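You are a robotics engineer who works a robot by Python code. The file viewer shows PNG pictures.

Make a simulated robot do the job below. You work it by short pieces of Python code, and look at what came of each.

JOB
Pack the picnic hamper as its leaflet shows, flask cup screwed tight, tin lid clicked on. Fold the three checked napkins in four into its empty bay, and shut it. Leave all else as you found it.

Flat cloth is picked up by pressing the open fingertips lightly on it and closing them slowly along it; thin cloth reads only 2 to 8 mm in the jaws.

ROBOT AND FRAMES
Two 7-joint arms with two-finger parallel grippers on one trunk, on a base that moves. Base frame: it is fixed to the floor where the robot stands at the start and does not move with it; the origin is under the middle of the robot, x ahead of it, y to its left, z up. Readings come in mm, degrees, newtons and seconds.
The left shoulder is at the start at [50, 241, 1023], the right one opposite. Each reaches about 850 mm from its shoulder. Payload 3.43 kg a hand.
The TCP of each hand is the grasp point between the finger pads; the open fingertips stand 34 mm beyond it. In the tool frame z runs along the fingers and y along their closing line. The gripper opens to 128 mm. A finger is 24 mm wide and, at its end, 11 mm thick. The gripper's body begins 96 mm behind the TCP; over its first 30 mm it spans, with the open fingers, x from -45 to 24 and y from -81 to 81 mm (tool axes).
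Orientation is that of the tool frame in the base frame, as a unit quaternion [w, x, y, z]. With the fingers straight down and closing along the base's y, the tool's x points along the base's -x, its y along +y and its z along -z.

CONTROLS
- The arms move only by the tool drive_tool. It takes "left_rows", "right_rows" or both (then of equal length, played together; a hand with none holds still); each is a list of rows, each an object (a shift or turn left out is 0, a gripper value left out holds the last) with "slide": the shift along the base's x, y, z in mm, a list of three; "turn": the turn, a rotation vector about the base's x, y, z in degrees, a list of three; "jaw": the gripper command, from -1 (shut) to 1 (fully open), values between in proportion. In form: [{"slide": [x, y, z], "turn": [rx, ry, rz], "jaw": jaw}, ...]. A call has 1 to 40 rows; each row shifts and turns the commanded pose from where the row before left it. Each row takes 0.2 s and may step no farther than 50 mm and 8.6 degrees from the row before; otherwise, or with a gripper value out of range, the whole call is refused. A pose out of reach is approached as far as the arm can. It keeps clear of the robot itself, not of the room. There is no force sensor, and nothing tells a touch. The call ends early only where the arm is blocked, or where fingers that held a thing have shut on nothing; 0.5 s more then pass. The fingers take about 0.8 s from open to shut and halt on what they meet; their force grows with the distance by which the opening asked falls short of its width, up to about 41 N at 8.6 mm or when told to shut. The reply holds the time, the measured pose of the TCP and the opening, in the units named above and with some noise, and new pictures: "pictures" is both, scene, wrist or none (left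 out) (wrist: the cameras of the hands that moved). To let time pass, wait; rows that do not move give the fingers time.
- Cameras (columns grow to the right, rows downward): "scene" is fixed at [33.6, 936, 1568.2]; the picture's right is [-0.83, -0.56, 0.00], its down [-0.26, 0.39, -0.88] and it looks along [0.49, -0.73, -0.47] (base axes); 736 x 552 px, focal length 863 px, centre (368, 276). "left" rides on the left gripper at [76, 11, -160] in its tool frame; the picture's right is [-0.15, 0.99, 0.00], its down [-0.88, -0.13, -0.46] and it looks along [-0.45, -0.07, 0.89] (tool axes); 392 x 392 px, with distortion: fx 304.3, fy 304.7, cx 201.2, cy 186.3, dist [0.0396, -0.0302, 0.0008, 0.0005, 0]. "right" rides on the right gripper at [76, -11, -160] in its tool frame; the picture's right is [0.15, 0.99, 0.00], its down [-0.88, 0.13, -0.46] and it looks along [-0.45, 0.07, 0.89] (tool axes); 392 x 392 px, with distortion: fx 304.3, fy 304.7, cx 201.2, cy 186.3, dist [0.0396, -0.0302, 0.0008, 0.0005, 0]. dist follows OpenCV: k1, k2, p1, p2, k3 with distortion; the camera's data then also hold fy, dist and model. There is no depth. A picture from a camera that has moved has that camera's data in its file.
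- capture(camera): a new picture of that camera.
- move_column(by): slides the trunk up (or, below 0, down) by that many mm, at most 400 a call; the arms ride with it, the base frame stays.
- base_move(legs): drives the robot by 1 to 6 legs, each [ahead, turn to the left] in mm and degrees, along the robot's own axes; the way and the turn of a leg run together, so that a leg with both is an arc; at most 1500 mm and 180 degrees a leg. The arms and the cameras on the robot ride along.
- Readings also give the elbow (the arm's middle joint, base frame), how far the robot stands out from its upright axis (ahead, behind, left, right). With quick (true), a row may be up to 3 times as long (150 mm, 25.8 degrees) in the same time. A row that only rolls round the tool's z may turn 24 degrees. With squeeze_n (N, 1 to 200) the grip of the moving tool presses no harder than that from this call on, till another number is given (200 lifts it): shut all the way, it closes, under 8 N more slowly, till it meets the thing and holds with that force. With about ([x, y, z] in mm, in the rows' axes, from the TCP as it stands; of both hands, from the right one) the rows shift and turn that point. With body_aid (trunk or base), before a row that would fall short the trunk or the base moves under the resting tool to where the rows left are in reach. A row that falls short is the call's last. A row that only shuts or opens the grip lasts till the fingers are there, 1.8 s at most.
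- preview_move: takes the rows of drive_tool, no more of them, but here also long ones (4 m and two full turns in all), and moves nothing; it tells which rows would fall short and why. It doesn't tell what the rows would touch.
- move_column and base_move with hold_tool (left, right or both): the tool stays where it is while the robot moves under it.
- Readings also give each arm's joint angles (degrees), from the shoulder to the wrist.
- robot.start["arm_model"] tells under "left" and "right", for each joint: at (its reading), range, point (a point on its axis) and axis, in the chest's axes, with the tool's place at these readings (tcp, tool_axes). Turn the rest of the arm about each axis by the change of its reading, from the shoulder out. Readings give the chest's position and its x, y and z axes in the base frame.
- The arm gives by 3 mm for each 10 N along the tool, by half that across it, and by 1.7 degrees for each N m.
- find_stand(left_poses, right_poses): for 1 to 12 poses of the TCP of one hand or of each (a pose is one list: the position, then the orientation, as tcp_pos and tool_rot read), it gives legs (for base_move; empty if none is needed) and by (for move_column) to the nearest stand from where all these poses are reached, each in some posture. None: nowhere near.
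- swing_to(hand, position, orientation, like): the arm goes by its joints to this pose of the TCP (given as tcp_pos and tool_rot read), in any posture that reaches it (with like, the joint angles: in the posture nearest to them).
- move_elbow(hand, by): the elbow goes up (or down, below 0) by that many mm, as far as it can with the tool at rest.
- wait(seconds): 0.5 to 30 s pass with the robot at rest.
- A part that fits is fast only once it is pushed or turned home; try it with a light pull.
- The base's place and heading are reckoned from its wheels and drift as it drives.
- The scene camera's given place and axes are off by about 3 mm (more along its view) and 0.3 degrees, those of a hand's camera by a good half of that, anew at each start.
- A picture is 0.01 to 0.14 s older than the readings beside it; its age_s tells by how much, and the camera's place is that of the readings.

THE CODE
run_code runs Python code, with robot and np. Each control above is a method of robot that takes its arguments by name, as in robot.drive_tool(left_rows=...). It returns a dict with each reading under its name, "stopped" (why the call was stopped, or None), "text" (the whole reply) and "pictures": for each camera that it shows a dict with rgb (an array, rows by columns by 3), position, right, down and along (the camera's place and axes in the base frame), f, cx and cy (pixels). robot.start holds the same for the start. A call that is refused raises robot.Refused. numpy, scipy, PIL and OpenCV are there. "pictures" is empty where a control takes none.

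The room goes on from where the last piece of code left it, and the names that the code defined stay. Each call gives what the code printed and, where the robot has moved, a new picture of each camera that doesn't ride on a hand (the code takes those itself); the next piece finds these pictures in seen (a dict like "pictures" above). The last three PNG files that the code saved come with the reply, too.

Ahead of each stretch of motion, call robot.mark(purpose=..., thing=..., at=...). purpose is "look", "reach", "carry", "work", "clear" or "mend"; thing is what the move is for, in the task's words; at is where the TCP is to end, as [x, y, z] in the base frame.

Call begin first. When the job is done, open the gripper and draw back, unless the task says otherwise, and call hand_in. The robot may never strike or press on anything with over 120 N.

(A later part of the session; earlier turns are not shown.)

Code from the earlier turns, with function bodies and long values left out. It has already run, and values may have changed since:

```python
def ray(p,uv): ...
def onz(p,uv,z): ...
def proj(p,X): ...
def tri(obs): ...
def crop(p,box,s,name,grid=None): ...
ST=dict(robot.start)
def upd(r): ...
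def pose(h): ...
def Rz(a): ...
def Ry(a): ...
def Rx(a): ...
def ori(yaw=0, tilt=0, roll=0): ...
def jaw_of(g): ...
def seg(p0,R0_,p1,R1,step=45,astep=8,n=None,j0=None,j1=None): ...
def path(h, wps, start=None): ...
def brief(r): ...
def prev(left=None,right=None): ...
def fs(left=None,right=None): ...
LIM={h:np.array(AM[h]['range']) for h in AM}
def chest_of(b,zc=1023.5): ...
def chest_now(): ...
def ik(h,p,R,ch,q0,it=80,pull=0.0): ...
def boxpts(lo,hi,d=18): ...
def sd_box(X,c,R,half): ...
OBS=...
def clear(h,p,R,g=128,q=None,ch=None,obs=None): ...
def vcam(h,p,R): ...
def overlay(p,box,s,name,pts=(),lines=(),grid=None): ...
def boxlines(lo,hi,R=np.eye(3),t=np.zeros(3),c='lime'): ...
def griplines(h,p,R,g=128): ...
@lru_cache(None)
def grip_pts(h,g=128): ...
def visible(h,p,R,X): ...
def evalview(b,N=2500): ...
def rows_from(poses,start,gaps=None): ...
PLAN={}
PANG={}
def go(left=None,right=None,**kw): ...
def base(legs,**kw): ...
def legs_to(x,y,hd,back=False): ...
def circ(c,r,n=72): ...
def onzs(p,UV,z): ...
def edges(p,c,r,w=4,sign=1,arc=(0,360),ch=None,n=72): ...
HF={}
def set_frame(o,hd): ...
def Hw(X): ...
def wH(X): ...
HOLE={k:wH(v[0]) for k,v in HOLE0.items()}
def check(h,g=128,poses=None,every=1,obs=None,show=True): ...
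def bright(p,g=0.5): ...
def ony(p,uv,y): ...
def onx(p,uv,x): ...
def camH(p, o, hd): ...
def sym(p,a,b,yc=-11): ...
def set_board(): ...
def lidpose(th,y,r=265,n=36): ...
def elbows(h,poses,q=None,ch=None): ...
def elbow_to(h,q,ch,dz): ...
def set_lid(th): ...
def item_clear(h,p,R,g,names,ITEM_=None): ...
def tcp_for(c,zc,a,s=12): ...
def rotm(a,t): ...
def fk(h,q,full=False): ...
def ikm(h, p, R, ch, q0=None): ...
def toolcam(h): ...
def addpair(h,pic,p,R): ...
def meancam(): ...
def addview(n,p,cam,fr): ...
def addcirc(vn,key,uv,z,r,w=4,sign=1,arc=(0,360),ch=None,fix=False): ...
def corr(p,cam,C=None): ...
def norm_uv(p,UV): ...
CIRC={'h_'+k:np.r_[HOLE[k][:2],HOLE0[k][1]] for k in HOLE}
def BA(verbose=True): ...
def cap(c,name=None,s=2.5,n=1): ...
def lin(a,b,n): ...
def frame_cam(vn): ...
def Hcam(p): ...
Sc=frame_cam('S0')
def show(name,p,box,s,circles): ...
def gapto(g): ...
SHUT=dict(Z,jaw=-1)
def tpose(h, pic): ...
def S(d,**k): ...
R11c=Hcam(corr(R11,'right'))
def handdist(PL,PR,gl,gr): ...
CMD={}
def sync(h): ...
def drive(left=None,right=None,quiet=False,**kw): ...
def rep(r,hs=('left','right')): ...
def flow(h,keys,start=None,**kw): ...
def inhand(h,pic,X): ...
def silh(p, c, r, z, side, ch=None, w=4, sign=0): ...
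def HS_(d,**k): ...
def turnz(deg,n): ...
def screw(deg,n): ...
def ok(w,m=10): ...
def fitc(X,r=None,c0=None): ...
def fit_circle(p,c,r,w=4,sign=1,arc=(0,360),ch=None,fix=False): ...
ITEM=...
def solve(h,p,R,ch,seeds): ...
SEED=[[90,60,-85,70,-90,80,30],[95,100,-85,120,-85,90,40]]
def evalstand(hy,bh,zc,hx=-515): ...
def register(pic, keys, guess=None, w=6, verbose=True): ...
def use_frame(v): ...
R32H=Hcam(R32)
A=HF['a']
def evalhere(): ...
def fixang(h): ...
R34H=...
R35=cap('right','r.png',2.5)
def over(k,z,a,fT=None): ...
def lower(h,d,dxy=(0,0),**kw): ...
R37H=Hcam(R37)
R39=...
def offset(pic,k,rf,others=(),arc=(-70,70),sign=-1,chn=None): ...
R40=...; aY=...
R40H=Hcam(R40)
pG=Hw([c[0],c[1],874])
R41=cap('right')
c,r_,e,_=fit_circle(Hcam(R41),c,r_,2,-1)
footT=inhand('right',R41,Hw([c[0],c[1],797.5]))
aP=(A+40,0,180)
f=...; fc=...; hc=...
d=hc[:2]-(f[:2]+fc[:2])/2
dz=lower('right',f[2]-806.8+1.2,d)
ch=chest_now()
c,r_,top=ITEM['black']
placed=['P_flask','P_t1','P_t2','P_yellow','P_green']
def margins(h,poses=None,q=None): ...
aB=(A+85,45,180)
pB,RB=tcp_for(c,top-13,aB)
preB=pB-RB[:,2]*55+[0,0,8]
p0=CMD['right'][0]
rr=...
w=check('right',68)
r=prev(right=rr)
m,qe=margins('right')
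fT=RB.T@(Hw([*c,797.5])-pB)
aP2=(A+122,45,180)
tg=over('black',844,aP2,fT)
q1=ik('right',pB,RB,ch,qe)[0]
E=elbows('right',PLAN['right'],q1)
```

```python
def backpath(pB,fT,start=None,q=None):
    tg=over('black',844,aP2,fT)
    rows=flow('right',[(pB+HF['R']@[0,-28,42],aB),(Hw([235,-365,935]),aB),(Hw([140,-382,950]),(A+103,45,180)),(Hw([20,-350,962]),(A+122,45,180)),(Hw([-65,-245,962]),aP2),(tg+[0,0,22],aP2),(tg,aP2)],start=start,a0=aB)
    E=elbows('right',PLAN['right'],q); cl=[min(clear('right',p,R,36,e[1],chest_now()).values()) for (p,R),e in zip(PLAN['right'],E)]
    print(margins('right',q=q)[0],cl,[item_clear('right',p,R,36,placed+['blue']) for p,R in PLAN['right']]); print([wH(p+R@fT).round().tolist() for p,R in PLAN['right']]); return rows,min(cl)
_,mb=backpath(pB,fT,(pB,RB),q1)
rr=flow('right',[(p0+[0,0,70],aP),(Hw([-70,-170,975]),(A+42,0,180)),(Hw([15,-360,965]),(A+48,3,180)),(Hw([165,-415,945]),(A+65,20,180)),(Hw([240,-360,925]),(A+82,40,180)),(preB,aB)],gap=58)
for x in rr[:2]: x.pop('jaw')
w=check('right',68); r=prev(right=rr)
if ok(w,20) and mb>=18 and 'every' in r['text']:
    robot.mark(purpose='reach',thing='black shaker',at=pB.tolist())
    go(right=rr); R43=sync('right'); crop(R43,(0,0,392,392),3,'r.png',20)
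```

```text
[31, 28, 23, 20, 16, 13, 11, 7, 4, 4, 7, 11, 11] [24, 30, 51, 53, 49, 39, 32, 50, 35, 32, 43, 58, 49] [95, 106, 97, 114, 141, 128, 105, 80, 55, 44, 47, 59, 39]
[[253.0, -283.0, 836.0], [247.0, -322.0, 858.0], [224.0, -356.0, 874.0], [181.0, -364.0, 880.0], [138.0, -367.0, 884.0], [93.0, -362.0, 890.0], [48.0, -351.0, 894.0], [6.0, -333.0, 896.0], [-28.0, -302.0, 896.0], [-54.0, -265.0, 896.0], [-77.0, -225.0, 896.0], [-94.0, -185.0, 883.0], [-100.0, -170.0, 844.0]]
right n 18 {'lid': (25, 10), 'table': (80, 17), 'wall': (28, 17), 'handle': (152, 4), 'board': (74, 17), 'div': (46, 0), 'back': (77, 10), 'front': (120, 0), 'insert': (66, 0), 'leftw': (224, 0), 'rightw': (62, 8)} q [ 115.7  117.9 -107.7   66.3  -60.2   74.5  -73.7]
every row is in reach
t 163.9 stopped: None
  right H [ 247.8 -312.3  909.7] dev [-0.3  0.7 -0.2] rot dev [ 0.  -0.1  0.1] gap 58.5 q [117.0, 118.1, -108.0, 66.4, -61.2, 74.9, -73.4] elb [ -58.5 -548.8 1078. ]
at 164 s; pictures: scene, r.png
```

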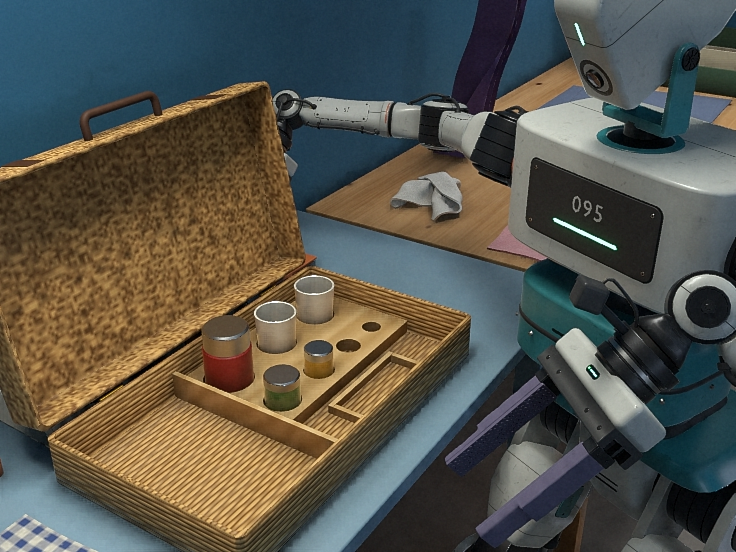

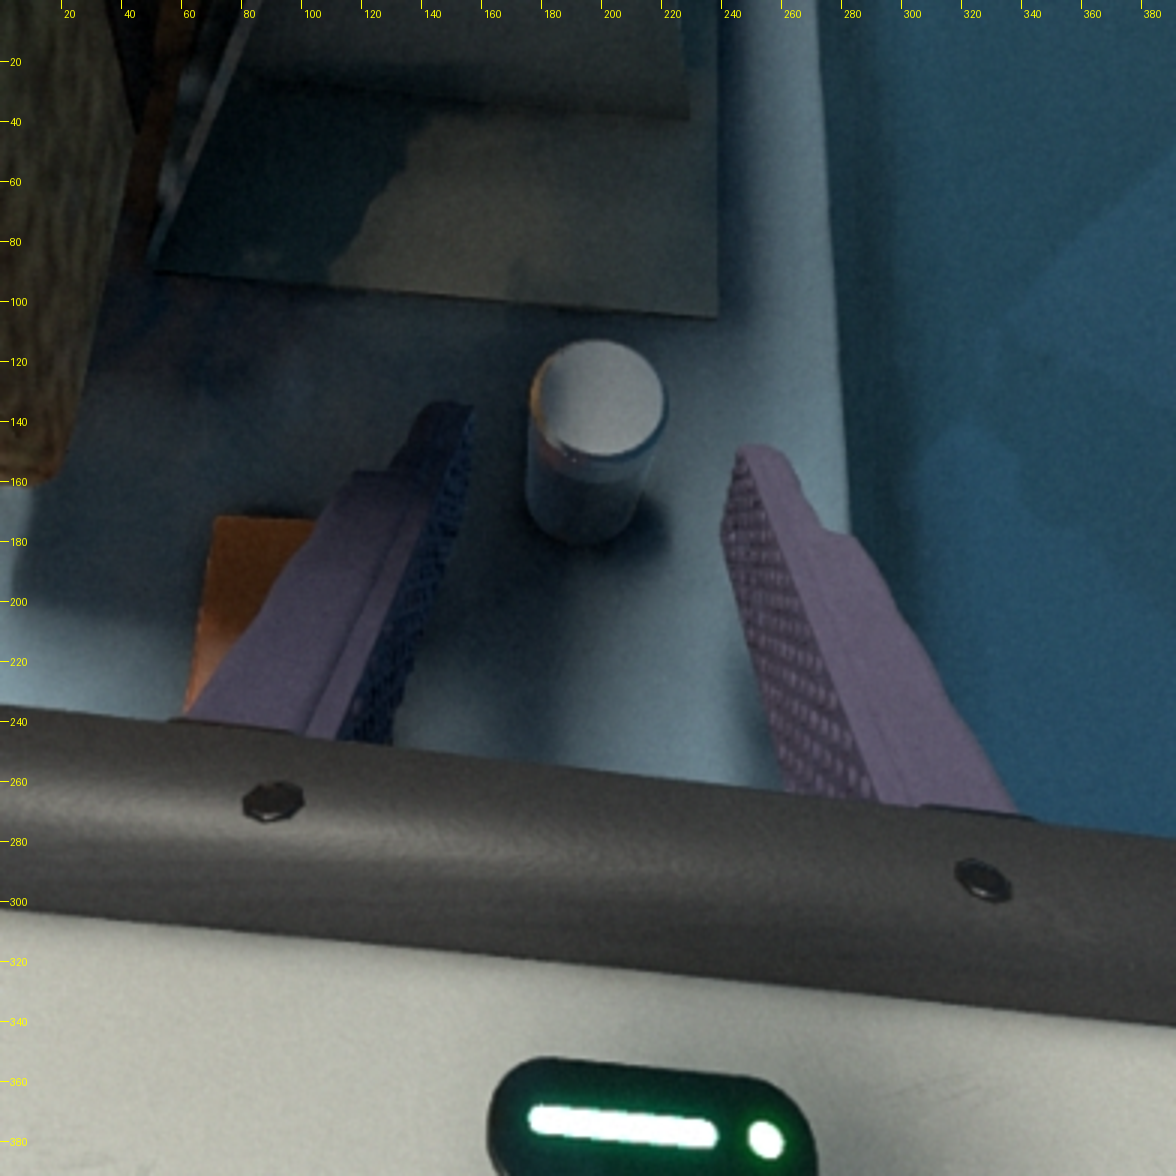

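```python
R43H=Hcam(R43); R35H=Hcam(R35)
for z in(856,858,860,862): print(z,[fit_circle(P_,[252.8,-258.7,z],16,2.5,-1)[:2] for P_ in(R43H,R34H,R35H)])
c=fit_circle(R43H,[252.8,-258.7,859],16,2.5,-1)[0]
if np.linalg.norm(c[:2]-[252.8,-258.7])<3:
    c=(c[:2]+[252.6,-258.2])/2; pB,RB=tcp_for(c,859-15,aB)
    go(right=flow('right',[(pB-RB[:,2]*30,aB),(pB,aB)],step=20)); drive(right=[SHUT],squeeze_n=30)
    R44=cap('right','r.png',2.5); c_,r_,e,_=fit_circle(Hcam(R44),[*c,859],16,2,-1); print(c,c_,r_,e); footT=inhand('right',R44,Hw([c_[0],c_[1],797.5])); print(footT)
    rr,mb=backpath(CMD['right'][0],footT); r=prev(right=rr)
    if mb>=18 and 'every' in r['text'] and 30<ST['right_finger_gap']<39:
        robot.mark(purpose='carry',thing='black shaker',at=over('black',807,aP2).tolist())
        go(right=rr); R45=cap('right','r.png',3,n=3)
```

```text
856 [(array([ 254.6, -257.2,  856. ]), 14.14), (array([ 252.1, -256.9,  856. ]), 16.75), (array([ 252.4, -257.6,  856. ]), 15.46)]
858 [(array([ 252.1, -255.4,  858. ]), 17.12), (array([ 252.3, -257.5,  858. ]), 16.62), (array([ 250.9, -257.7,  858. ]), 16.79)]
860 [(array([ 251.9, -256.5,  860. ]), 16.97), (array([ 252.4, -258.1,  860. ]), 16.49), (array([ 251.2, -258.3,  860. ]), 16.62)]
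862 [(array([ 251.7, -257.6,  862. ]), 16.84), (array([ 252.5, -258.7,  862. ]), 16.39), (array([ 251.5, -259. ,  862. ]), 16.46)]
t 165.1 stopped: None
  right H [ 250.1 -272.3  860.3] dev [-0.8  0.2  0.7] rot dev [ 0.  -0.  -0.1] gap 58.5 q [123.7, 115.6, -122.3, 66.0, -58.8, 66.0, -74.9] elb [ -47.  -533.1 1067. ]
t 167.0 stopped: None
  right H [ 250.  -272.3  860.3] dev [-0.9  0.2  0.7] rot dev [ 0.  -0.1  0.1] gap 35.0 q [123.6, 115.7, -122.3, 66.1, -58.8, 66.0, -74.9] elb [ -48.  -533.1 1067. ]
[ 252.3 -257.1] [ 252.4 -255.2  859. ] 17.02 0.18
[-31.2   0.3  57. ]
[30, 28, 23, 20, 16, 13, 11, 7, 4, 4, 7, 11, 11] [25, 30, 49, 53, 49, 39, 31, 51, 35, 32, 43, 57, 46] [92, 106, 97, 113, 140, 128, 106, 81, 55, 44, 47, 57, 35]
[[253.0, -279.0, 836.0], [248.0, -318.0, 859.0], [227.0, -352.0, 876.0], [183.0, -361.0, 883.0], [140.0, -364.0, 887.0], [94.0, -360.0, 893.0], [49.0, -349.0, 898.0], [6.0, -332.0, 900.0], [-28.0, -301.0, 900.0], [-55.0, -263.0, 900.0], [-77.0, -224.0, 899.0], [-95.0, -184.0, 884.0], [-100.0, -170.0, 844.0]]
every row is in reach
t 170.3 stopped: None
  right H [ -91.  -185.9  907.1] dev [-0.4  0.3  0.7] rot dev [ 0.  -0.2 -0. ] gap 35.0 q [106.6, 132.9, -112.6, 132.9, -66.9, 64.7, -61.5] elb [-127.3 -601.5 1079. ]
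at 170 s; pictures: scene, r.png
```

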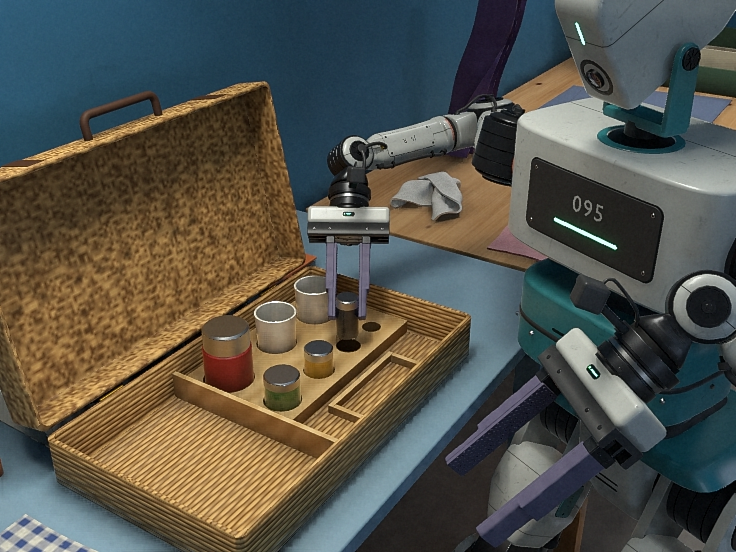

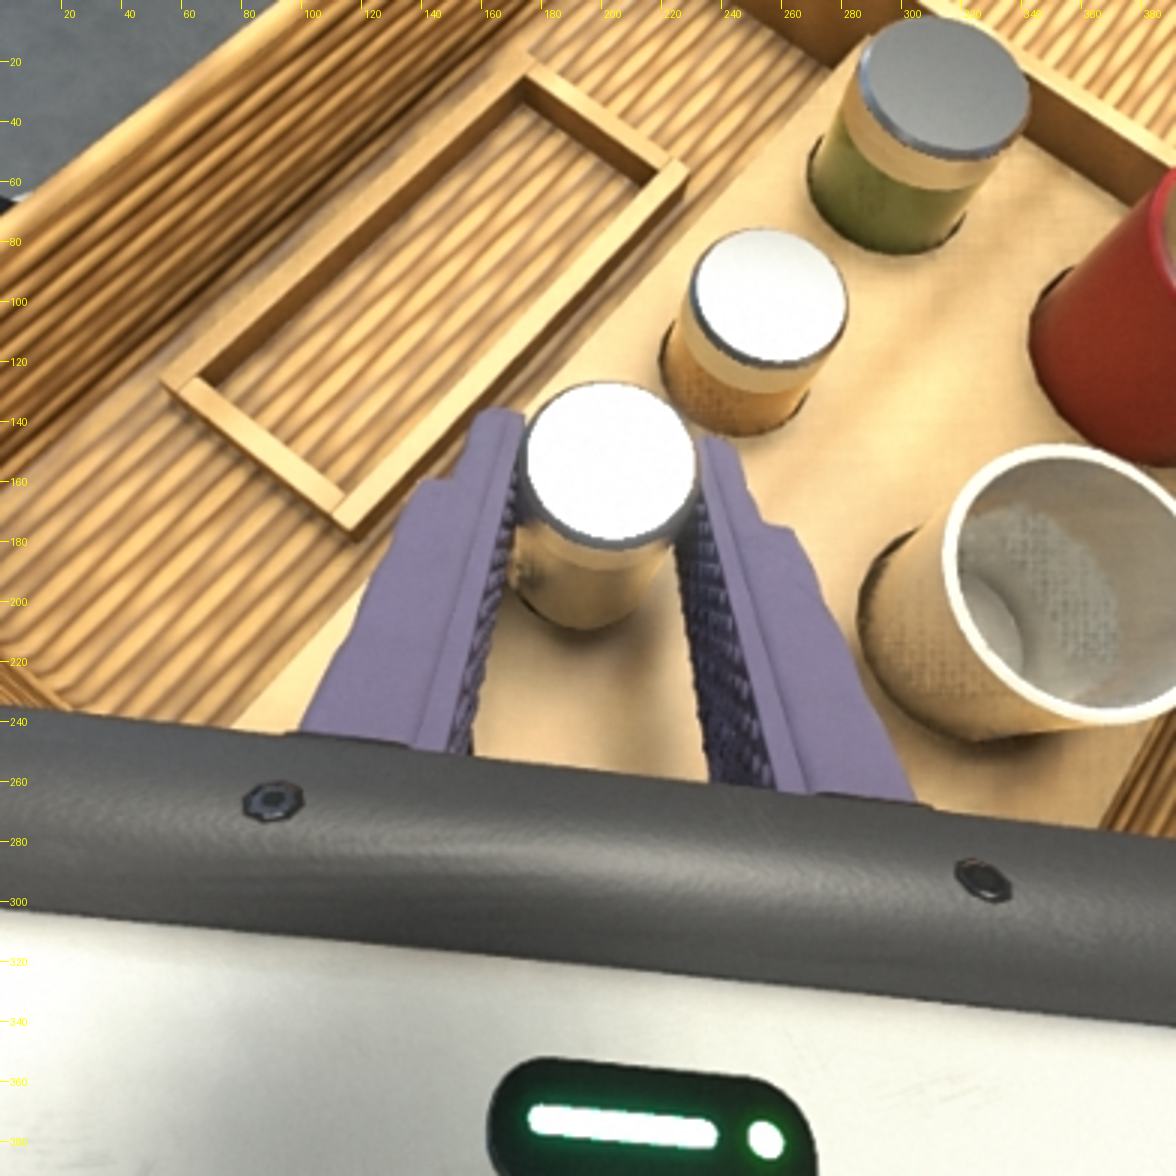

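```python
R45H=Hcam(R45); pt,Rt=tpose('right',R45); f=wH(pt+Rt@footT); print('kin',f)
print('top',fit_circle(R45H,[f[0],f[1],f[2]+64.5],16.3,2.5,-1)[:3],'foot',fit_circle(R45H,f,17.5,3,-1,arc=(-110,10),fix=True)[:3])
for k,arc in(('yellow',(-130,30)),('green',(-150,10)),('t2',(140,260)),('flask',(180,280))): print(k,fit_circle(R45H,HOLE[k],CIRC['h_'+k][2]+.2,2,1,arc,fix=True)[0]-HOLE[k])
R39H=Hcam(R39)
print('slot BR',tri([(R45H,(118,179.5)),(R39H,(321.5,188)),(R32H,(162,209.5))]),'FR',tri([(R45H,(53.5,126.5)),(R32H,(112,224))]),'BL',tri([(R45H,(230,57.5)),(R32H,(121,83))]),'FL',tri([(R45H,(175,15)),(R32H,(60,100))]))
S45=cap('scene',n=4); Sn=dict(Sc); Sn['rgb']=S45['rgb']
show('a.png',Sn,(320,285,385,360),12,[(f,17.5,'cyan'),(f+[0,0,64.5],17.5,'cyan'),(HOLE['black'],19.4,'lime')])
show('b.png',R45H,(150,110,260,230),8,[(f,17.5,'cyan'),(f+[0,0,64.5],16.3,'cyan'),(HOLE['black'],19.4,'lime'),(HOLE['yellow'],23.6,'lime')])
```

```text
kin [ -99.5 -171.5  844.2]
top (array([ -98.4, -172.8,  908.7]), 16.6, 0.12) foot (array([ -97.6, -174.3,  844.2]), 17.5, 0.14)
yellow [-2.7  0.8  0. ]
green [-2.9  0.2  0. ]
t2 [0.1 1.2 0. ]
flask [-2.8  0.4  0. ]
slot BR (array([-156.4, -202.1,  818.4]), [1.0, 1.8, 1.9]) FR (array([-226.4, -201.9,  822.8]), [2.2, 2.2]) BL (array([-155.9,  -35.9,  821. ]), [1.7, 1.7]) FL (array([-228.3,  -36.2,  824.9]), [0.8, 0.8])
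at 170 s; pictures: a.png, b.png
```

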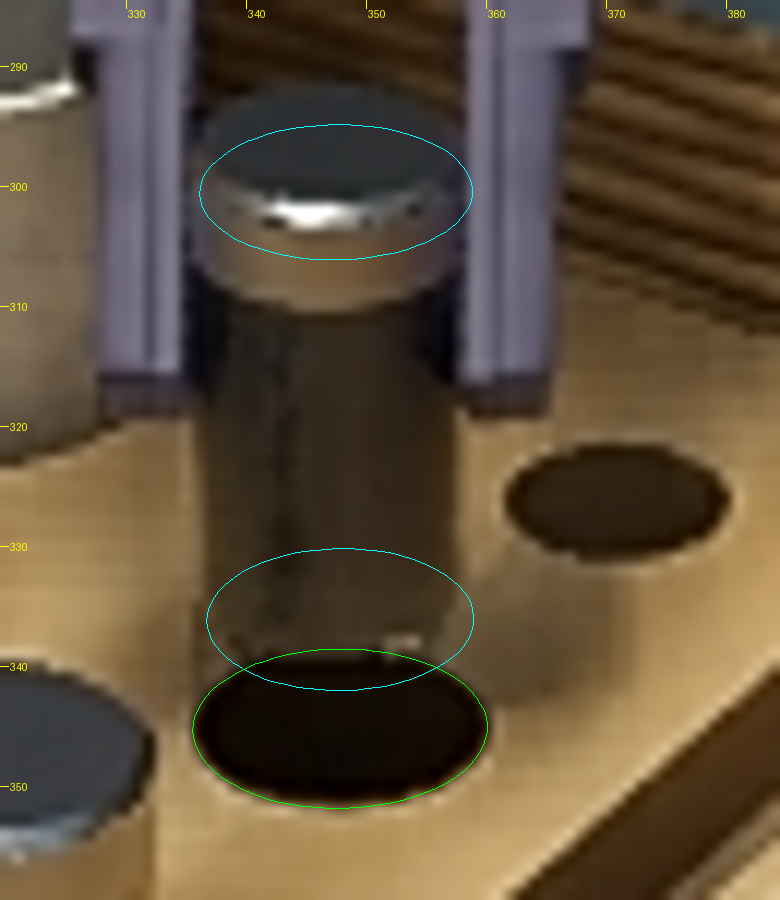

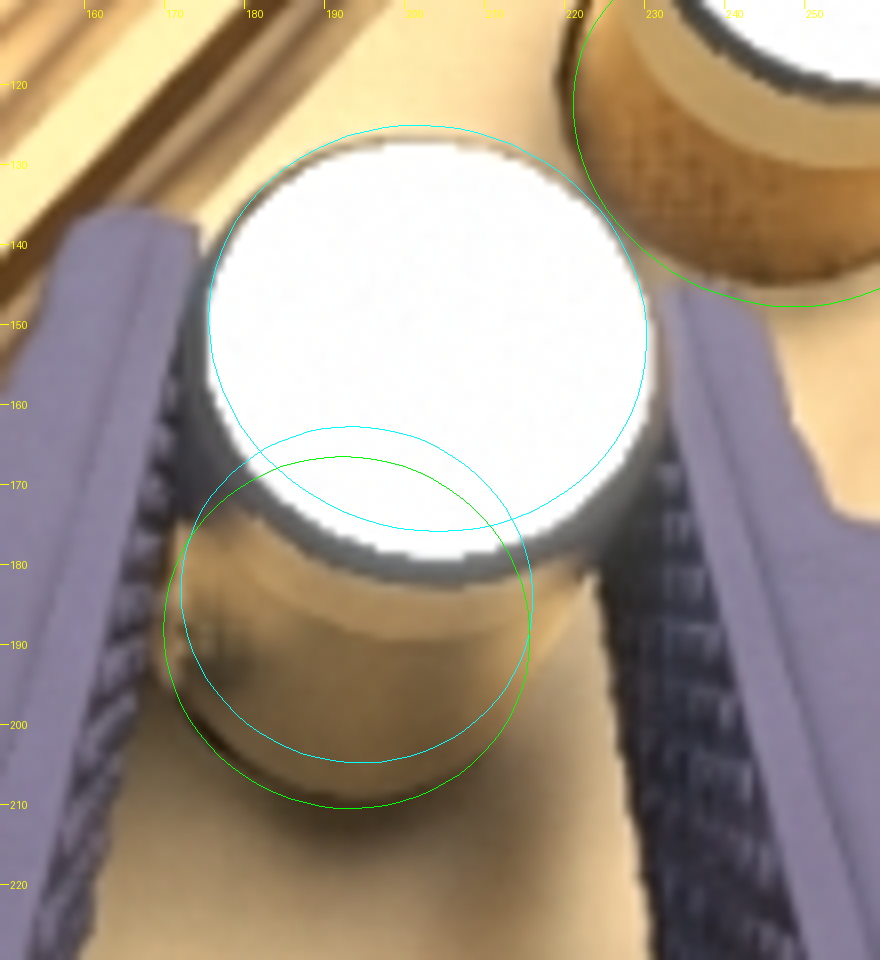

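```python
drive(right=[HS_([-5.1,4.7,-4]),HS_([0,0,-7])])
R46=cap('right',n=3); R46H=Hcam(R46); pt,Rt=tpose('right',R46); f0=wH(pt+Rt@footT); 
fc=fit_circle(R46H,f0+[1.9,-2.8,0],17.5,2,-1,arc=(-110,10),fix=True); print(f0,fc[:3])
for k,arc in(('yellow',(-130,30)),('green',(-150,10))): print(k,fit_circle(R46H,HOLE[k]+[-2.7,.6,0],CIRC['h_'+k][2]+.2,2,1,arc,fix=True)[0]-HOLE[k])
S46=cap('scene',n=4); Sn['rgb']=S46['rgb']; hb=HOLE['black']
show('a.png',Sn,(320,295,385,360),12,[([*hb[:2],f0[2]],17.5,'cyan'),([*hb[:2],f0[2]+64.5],17.5,'cyan'),(hb,19.4,'lime')])
show('b.png',R46H,(150,110,260,230),8,[(hb+[-2.7,.6,0],19.4,'lime'),(HOLE['yellow']+[-2.7,.6,0],23.6,'lime')])
```

```text
t 170.9 stopped: None
  right H [ -97.2 -181.2  896. ] dev [-1.6  0.3  0.6] rot dev [ 0.  -0.   0.1] gap 35.0 q [106.2, 132.2, -115.5, 133.4, -68.6, 61.9, -61.6] elb [-124.3 -599.6 1080. ]
[-105.7 -166.7  833. ] (array([-103.8, -169.7,  833. ]), 17.5, 0.1)
yellow [-2.3  0.9  0. ]
green [-2.4  0.5  0. ]
at 171 s; pictures: scene, a.png, b.png
```

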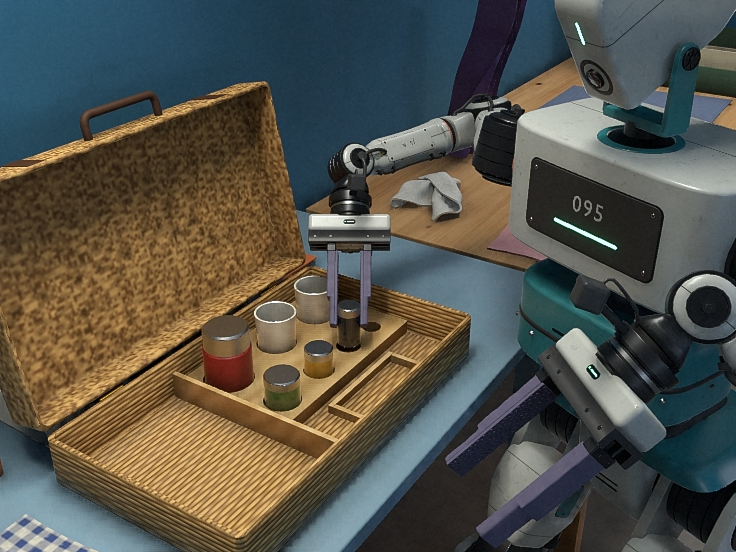

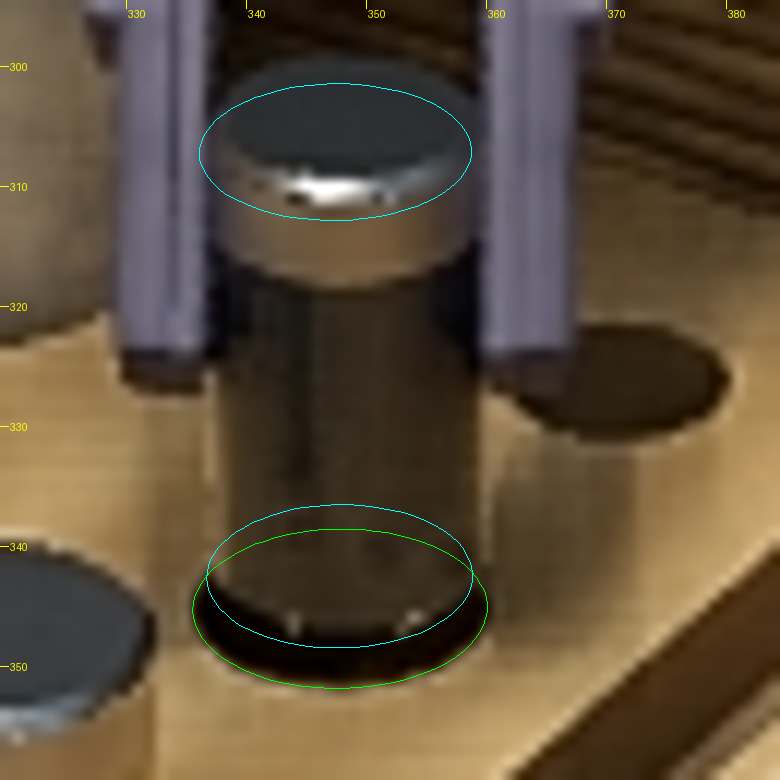

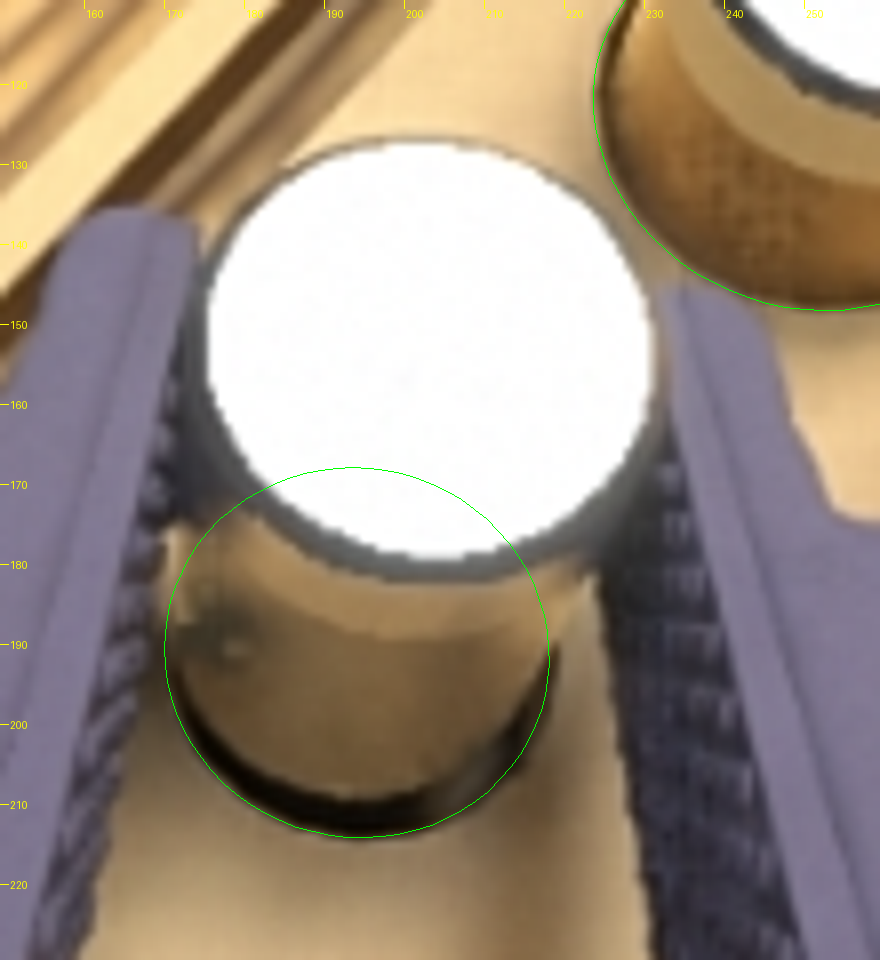

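```python
dz=lower('right',27.5,(1.3,0.3))
if dz<5:
    drive(right=[gapto(52)],squeeze_n=200); sync('right'); placed.append('P_black')
    aU=(A+160,-15,180); cB=ITEM['blue'][0]; pU,RU=tcp_for(cB,858.5-8,aU,s=14); preU=pU-RU[:,2]*62; p0,R0_=CMD['right']
    rr=flow('right',[(p0-R0_[:,2]*35+[0,0,35],aP2),(Hw([-20,-290,965]),(A+130,32,180)),(Hw([90,-410,955]),(A+145,8,180)),(Hw([240,-450,945]),aU),(preU,aU)],gap=54)
    w=check('right',54); r=prev(right=rr); print(margins('right'),[item_clear('right',p,R,54,placed+['blue']) for p,R in PLAN['right']],clear('right',pU,RU,54))
    for hd in(50,70,90,110):
        p,R=tcp_for(HOLE['blue'],868-8,(A+hd,-15,180),s=14); s=solve('right',p,R,chest_now(),SEED)
        print(hd,s,s and clear('right',p,R,44,s[0],chest_now(),obs=['lid','rightw','insert']),item_clear('right',p,R,44,placed))
    if ok(w,18) and 'every' in r['text']:
        robot.mark(purpose='reach',thing='blue shaker',at=pU.tolist())
        go(right=rr); R47=sync('right'); crop(R47,(0,0,392,392),3,'r.png',20)
```

```text
t 172.1 stopped: None
  right H [ -95.9 -180.4  869.2] dev [-1.5  0.8  1.3] rot dev [ 0.1 -0.  -0.1] gap 35.0 q [107.3, 131.7, -121.9, 131.2, -71.0, 58.7, -64.7] elb [-122.2 -597.7 1075. ]
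t 172.9 stopped: None
  right H [ -95.9 -180.5  868.1] dev [-1.5  0.7  0.2] rot dev [ 0.  -0.   0.1] gap 52.1 q [107.2, 131.6, -122.1, 131.1, -71.1, 58.5, -64.8] elb [-122.2 -597.7 1075. ]
right n 13 {'lid': (12, 4), 'table': (78, 0), 'wall': (57, 12), 'handle': (230, 2), 'board': (152, 12), 'div': (199, 0), 'back': (59, 5), 'front': (120, 0), 'insert': (48, 0), 'leftw': (410, 0), 'rightw': (57, 2)} q [  93.3  117.9  -88.3   80.9 -103.8   84.6 -129.9]
every row is in reach
([12, 11, 12, 13, 14, 13, 11, 11, 13, 16, 21, 24, 29], array([  93.3,  117.9,  -88.3,   80.9, -103.8,   84.6, -129.9])) [11, 35, 35, 43, 55, 76, 109, 143, 152, 121, 90, 65, 41] {'lid': 94, 'table': 36, 'wall': 42, 'handle': 317, 'board': 155, 'div': 475, 'back': 182, 'front': 435, 'insert': 222, 'leftw': 664, 'rightw': 181}
50 (array([ 83.5,  98.6, -92.4, 135.9, -83.5,  91.9,  54.3]), np.float64(8.051651634229245)) {'lid': 91, 'rightw': 16, 'insert': 15} 18
70 (array([ 83.8,  94.8, -92.7, 137.8, -86.6,  95.1,  40.4]), np.float64(6.165282415897394)) {'lid': 93, 'rightw': 23, 'insert': 15} 24
90 (array([ 85.2,  92. , -94.4, 140.8, -90.4,  97.6,  26.3]), np.float64(3.2174591894573155)) {'lid': 104, 'rightw': 33, 'insert': 15} 28
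110 None None 28
at 173 s; pictures: scene
```

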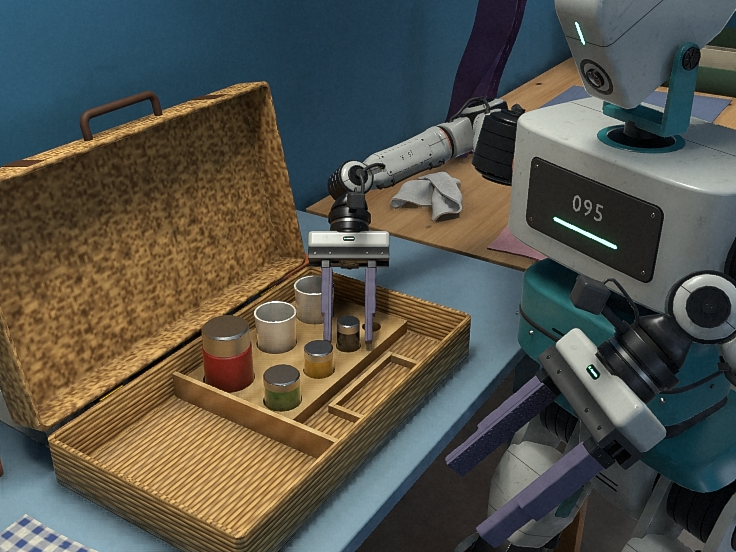

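```python
rr=flow('right',[(p0-R0_[:,2]*35+[0,0,35],aP2),(Hw([-25,-310,962]),(A+130,32,180)),(Hw([85,-435,950]),(A+145,8,180)),(Hw([240,-455,945]),aU),(preU,aU)],gap=54)
w=check('right',54); r=prev(right=rr)
if ok(w,20) and 'every' in r['text']:
    robot.mark(purpose='reach',thing='blue shaker',at=pU.tolist())
    go(right=rr); R47=sync('right'); crop(R47,(0,0,392,392),3,'r.png',20); R47H=Hcam(R47)
    for z in(854,856,858,860): print(z,fit_circle(R47H,[*cB,z],12.5,3,0)[:3],fit_circle(R34H,[*cB,z],12.8,2.5,-1,arc=(150,290),fix=True)[:3])
```

```text
right n 13 {'lid': (26, 3), 'table': (80, 0), 'wall': (57, 12), 'handle': (238, 1), 'board': (152, 12), 'div': (200, 0), 'back': (68, 4), 'front': (120, 0), 'insert': (49, 0), 'leftw': (410, 0), 'rightw': (51, 2)} q [  93.1  117.9  -88.3   80.9 -103.7   84.5 -129.9]
every row is in reach
t 176.0 stopped: None
  right H [ 261.9 -450.6  931.4] dev [-0.7  1.2  1.7] rot dev [0.2 0.4 0.1] gap 55.2 q [84.1, 118.0, -85.0, 80.6, -98.4, 80.9, -129.4] elb [ -64.  -562.6 1157. ]
854 (array([ 282.3, -459.7,  854. ]), 14.08, 0.5) (array([ 283. , -462.3,  854. ]), 12.8, 0.3)
856 (array([ 281.2, -459.4,  856. ]), 14.02, 0.46) (array([ 283. , -461.4,  856. ]), 12.8, 0.28)
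858 (array([ 287.1, -460.8,  858. ]), 14.23, 0.13) (array([ 283. , -460.4,  858. ]), 12.8, 0.27)
860 (array([ 285.8, -460.4,  860. ]), 14.09, 0.13) (array([ 283.1, -459.4,  860. ]), 12.8, 0.27)
at 176 s; pictures: scene, r.png
```

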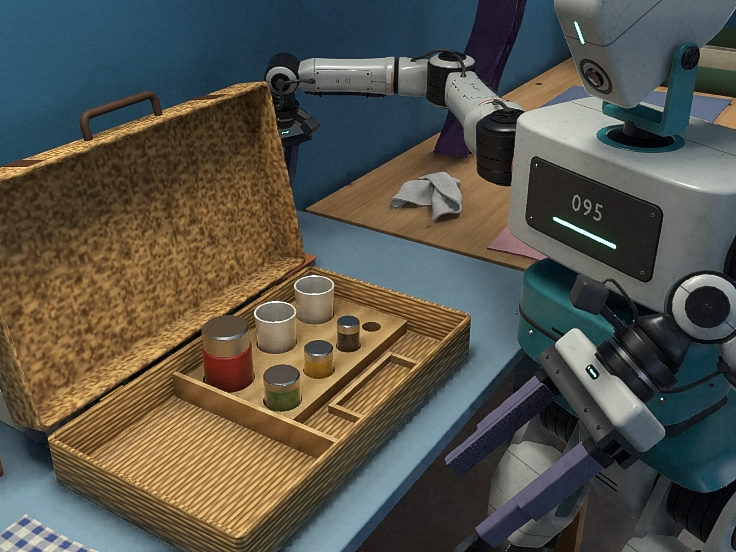

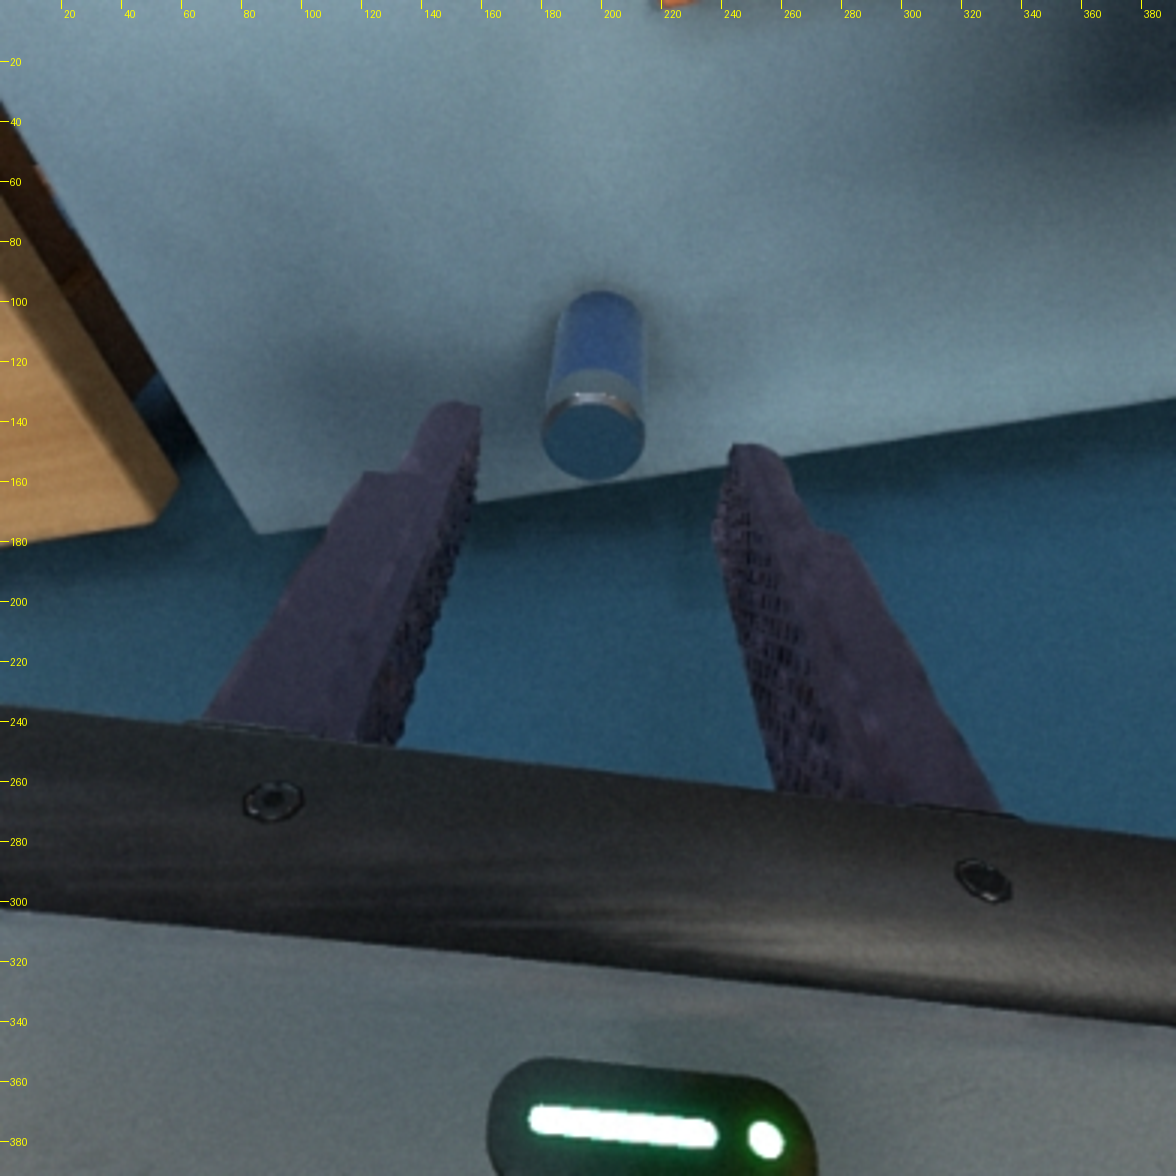

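```python
fb=fit_circle(R47H,[283.5,-459.5,797.5],13.5,3,1,arc=(100,220),ch=(1,.5,0),fix=True); tb=fit_circle(R47H,[284,-459.5,862],13.5,2.5,1,arc=(-110,70),fix=True); print(fb[:3],tb[:3])
c=(fb[0][:2]+tb[0][:2])/2; pU,RU=tcp_for(c,862-11,aU,s=14)
go(right=flow('right',[(pU-RU[:,2]*32,aU),(pU,aU)],step=22)); drive(right=[SHUT],squeeze_n=30)
R48=cap('right','a.png',2); fb=fit_circle(Hcam(R48),[*c,797.5],13.5,2.5,1,arc=(100,220),ch=(1,.5,0),fix=True); print(fb[:3]); footT=inhand('right',R48,Hw(fb[0])); print(footT)
aP=(A+60,-15,180); tg=over('blue',842,aP)
rr=flow('right',[(pU+[0,0,55],aU),(Hw([190,-450,955]),(A+145,-15,180)),(Hw([45,-400,968]),(A+110,-15,180)),(Hw([-60,-300,968]),(A+70,-15,180)),(tg+[0,0,35],aP),(tg,aP)])
w=check('right',30); r=prev(right=rr); print(margins('right')[0],[wH(p+R@footT).round().tolist() for p,R in PLAN['right']])
if ok(w,18) and 'every' in r['text'] and 22<ST['right_finger_gap']<31:
    robot.mark(purpose='carry',thing='blue shaker',at=over('blue',807,aP).tolist())
    go(right=rr); R49=cap('right','r.png',3,n=3); hc,f,fc=offset(R49,'blue',13.5,sign=0)
```

```text
(array([ 286.7, -460.6,  797.5]), 13.5, 0.12) (array([ 284.9, -460.2,  862. ]), 13.5, 0.13)
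t 177.1 stopped: None
  right H [ 280.5 -458.1  869.6] dev [-0.4  0.6 -0.7] rot dev [-0.  -0.4  0.2] gap 55.2 q [84.4, 114.7, -96.8, 74.7, -96.2, 68.7, -130.5] elb [ -51.6 -551.  1152. ]
t 178.9 stopped: None
  right H [ 280.4 -458.2  869.7] dev [-0.5  0.5 -0.6] rot dev [ 0.1 -0.5  0.2] gap 26.9 q [84.3, 114.8, -96.7, 74.8, -96.3, 68.8, -130.4] elb [ -51.6 -551.  1152. ]
(array([ 285.4, -459.7,  797.5]), 13.5, 0.12)
[14.9  0.4 70.8]
right n 16 {'lid': (24, 7), 'table': (80, 0), 'wall': (43, 0), 'handle': (186, 13), 'board': (156, 0), 'div': (240, 15), 'back': (93, 10), 'front': (126, 15), 'insert': (50, 15), 'leftw': (401, 15), 'rightw': (25, 15)} q [ 71.1  97.6 -72.5 137.5 -78.2  97.5  47.8]
every row is in reach
[32, 28, 22, 18, 16, 15, 15, 12, 10, 8, 7, 7, 7, 6, 7, 6] [[285.0, -460.0, 841.0], [260.0, -458.0, 869.0], [218.0, -454.0, 879.0], [177.0, -449.0, 885.0], [141.0, -441.0, 889.0], [108.0, -431.0, 893.0], [77.0, -418.0, 895.0], [50.0, -405.0, 896.0], [26.0, -392.0, 896.0], [6.0, -377.0, 896.0], [-13.0, -359.0, 896.0], [-32.0, -339.0, 896.0], [-53.0, -314.0, 896.0], [-77.0, -280.0, 893.0], [-97.0, -243.0, 883.0], [-100.0, -238.0, 842.0]]
t 182.7 stopped: None
  right H [ -98.8 -234.7  913.9] dev [-0.5 -0.1 -0.4] rot dev [-0.5 -0.   0.2] gap 26.9 q [48.2, 98.8, -51.2, 137.4, -76.8, 94.5, 47.3] elb [   3.1 -469.8 1173. ]
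hole [-100.9 -239.9  828. ] 0.0 foot kin [-100.  -239.2  842. ] foot seen [ -99.9 -238.8  842. ] 0.13
at 183 s; pictures: scene, a.png, r.png
```

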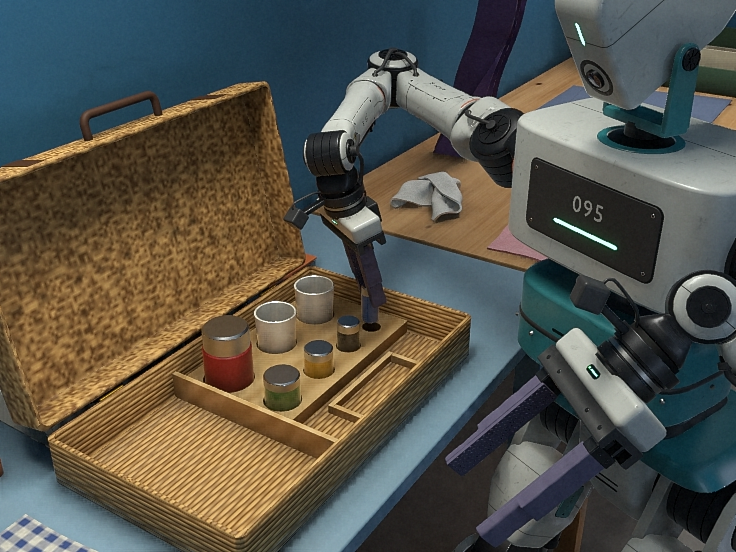

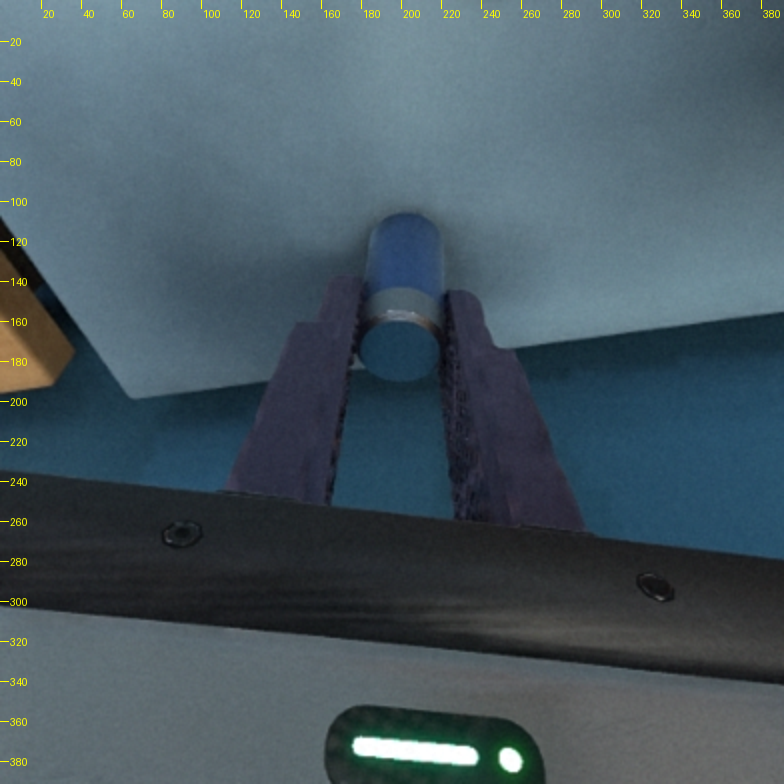

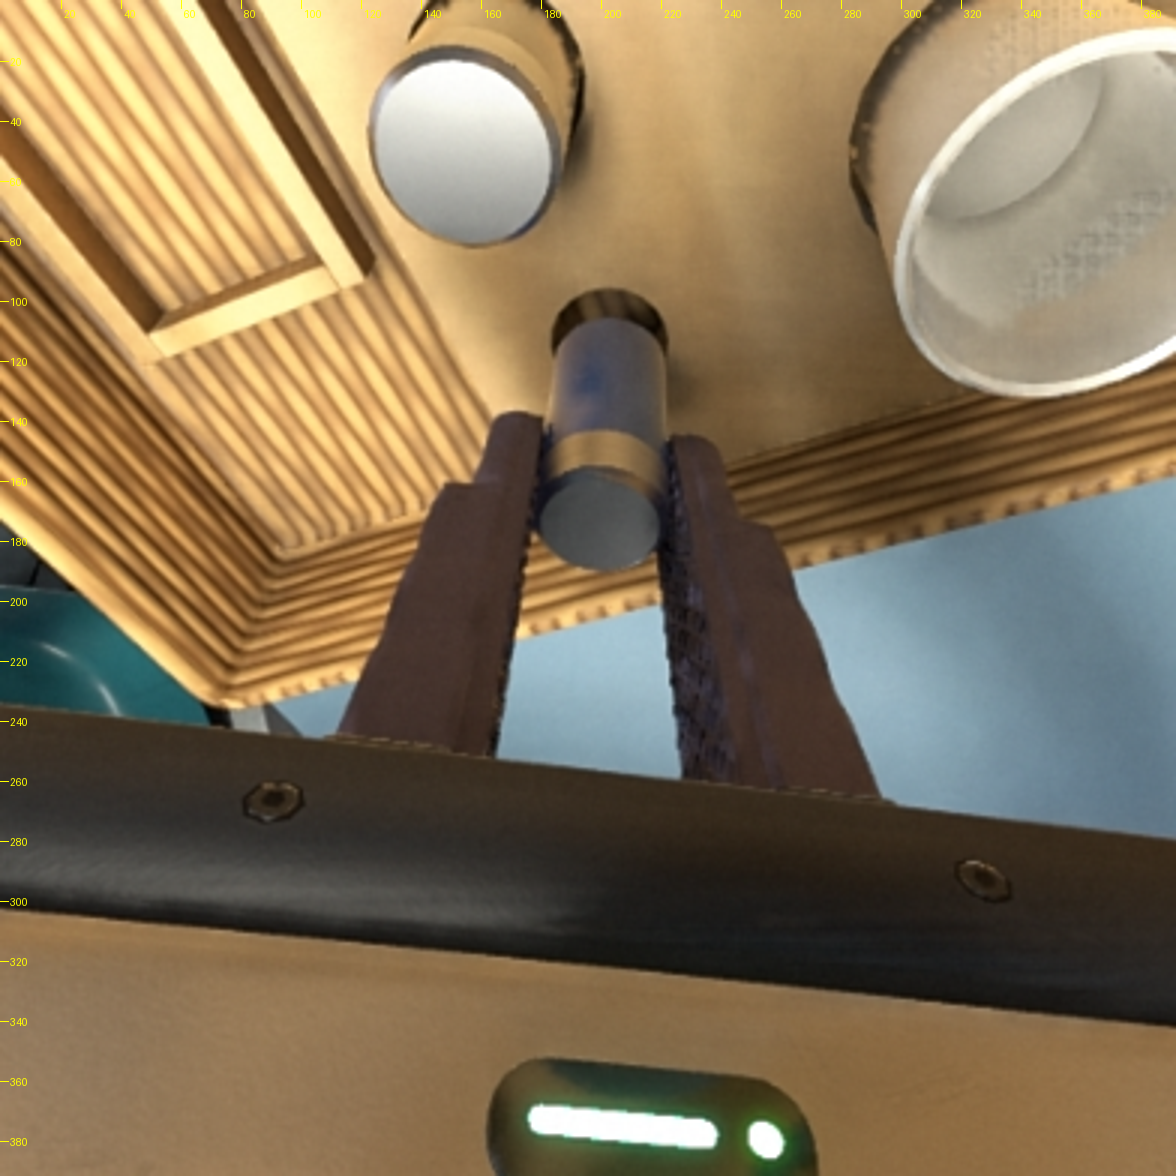

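```python
d=hc[:2]-(f[:2]+fc[:2])/2
dz=lower('right',f[2]-806.8+1.2,d)
if dz<5:
    drive(right=[gapto(44)],squeeze_n=200); sync('right'); placed.append('P_blue')
    aK=(A-90,-10,180); cK=np.array([172,-353.5]); pK,RK=tcp_for(cK,820,aK,s=6); preK=pK-RK[:,2]*65; p0,R0_=CMD['right']
    rr=flow('right',[(p0-R0_[:,2]*40+[0,0,20],aP),(Hw([-50,-310,955]),(A+30,-12,180)),(Hw([50,-400,945]),(A-35,-10,180)),(preK+HF['R']@[-20,-15,12],(A-85,-10,180)),(preK,aK)],gap=48)
    w=check('right',48); r=prev(right=rr); print(margins('right'),[item_clear('right',p,R,48,placed) for p,R in PLAN['right']],clear('right',pK,RK,48))
    if ok(w,14) and 'every' in r['text']:
        robot.mark(purpose='reach',thing='tin lid',at=pK.tolist())
        go(right=rr); R50=sync('right'); crop(R50,(0,0,392,392),3,'r.png',20); R50H=Hcam(R50)
```

```text
t 184.0 stopped: None
  right H [-100.1 -235.5  878.1] dev [-0.8  0.   0.3] rot dev [-0.5  0.   0.4] gap 26.9 q [44.1, 97.7, -55.6, 137.2, -83.2, 88.8, 47.2] elb [   6.3 -464.9 1168. ]
t 184.8 stopped: None
  right H [ -99.9 -235.5  877.1] dev [-0.6  0.  -0.7] rot dev [-0.4  0.  -0.2] gap 44.0 q [44.0, 97.8, -55.8, 137.1, -83.2, 88.5, 47.5] elb [   6.3 -464.9 1168. ]
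right n 20 {'lid': (14, 7), 'table': (79, 19), 'wall': (99, 19), 'handle': (167, 2), 'board': (143, 19), 'div': (241, 0), 'back': (75, 9), 'front': (121, 0), 'insert': (58, 0), 'leftw': (396, 0), 'rightw': (31, 0)} q [ 44.4 124.8 -76.2  91.7 -54.5  60.6 117.1]
every row is in reach
([8, 9, 8, 9, 10, 12, 12, 10, 8, 7, 6, 6, 7, 8, 9, 10, 12, 14, 17, 22], array([ 44.4, 124.8, -76.2,  91.7, -54.5,  60.6, 117.1])) [22, 42, 47, 52, 62, 61, 65, 74, 86, 96, 104, 112, 120, 129, 139, 149, 153, 152, 154, 157] {'lid': 34, 'table': 15, 'wall': 99, 'handle': 299, 'board': 126, 'div': 399, 'back': 82, 'front': 359, 'insert': 97, 'leftw': 608, 'rightw': 81}
t 189.3 stopped: None
  right H [ 170.5 -368.9  911.3] dev [-1.5  0.7 -0.3] rot dev [-0.   0.2  0.2] gap 47.9 q [46.4, 124.5, -76.6, 91.9, -55.9, 61.7, 117.8] elb [ -73.4 -543.3 1256. ]
at 189 s; pictures: scene, r.png
```

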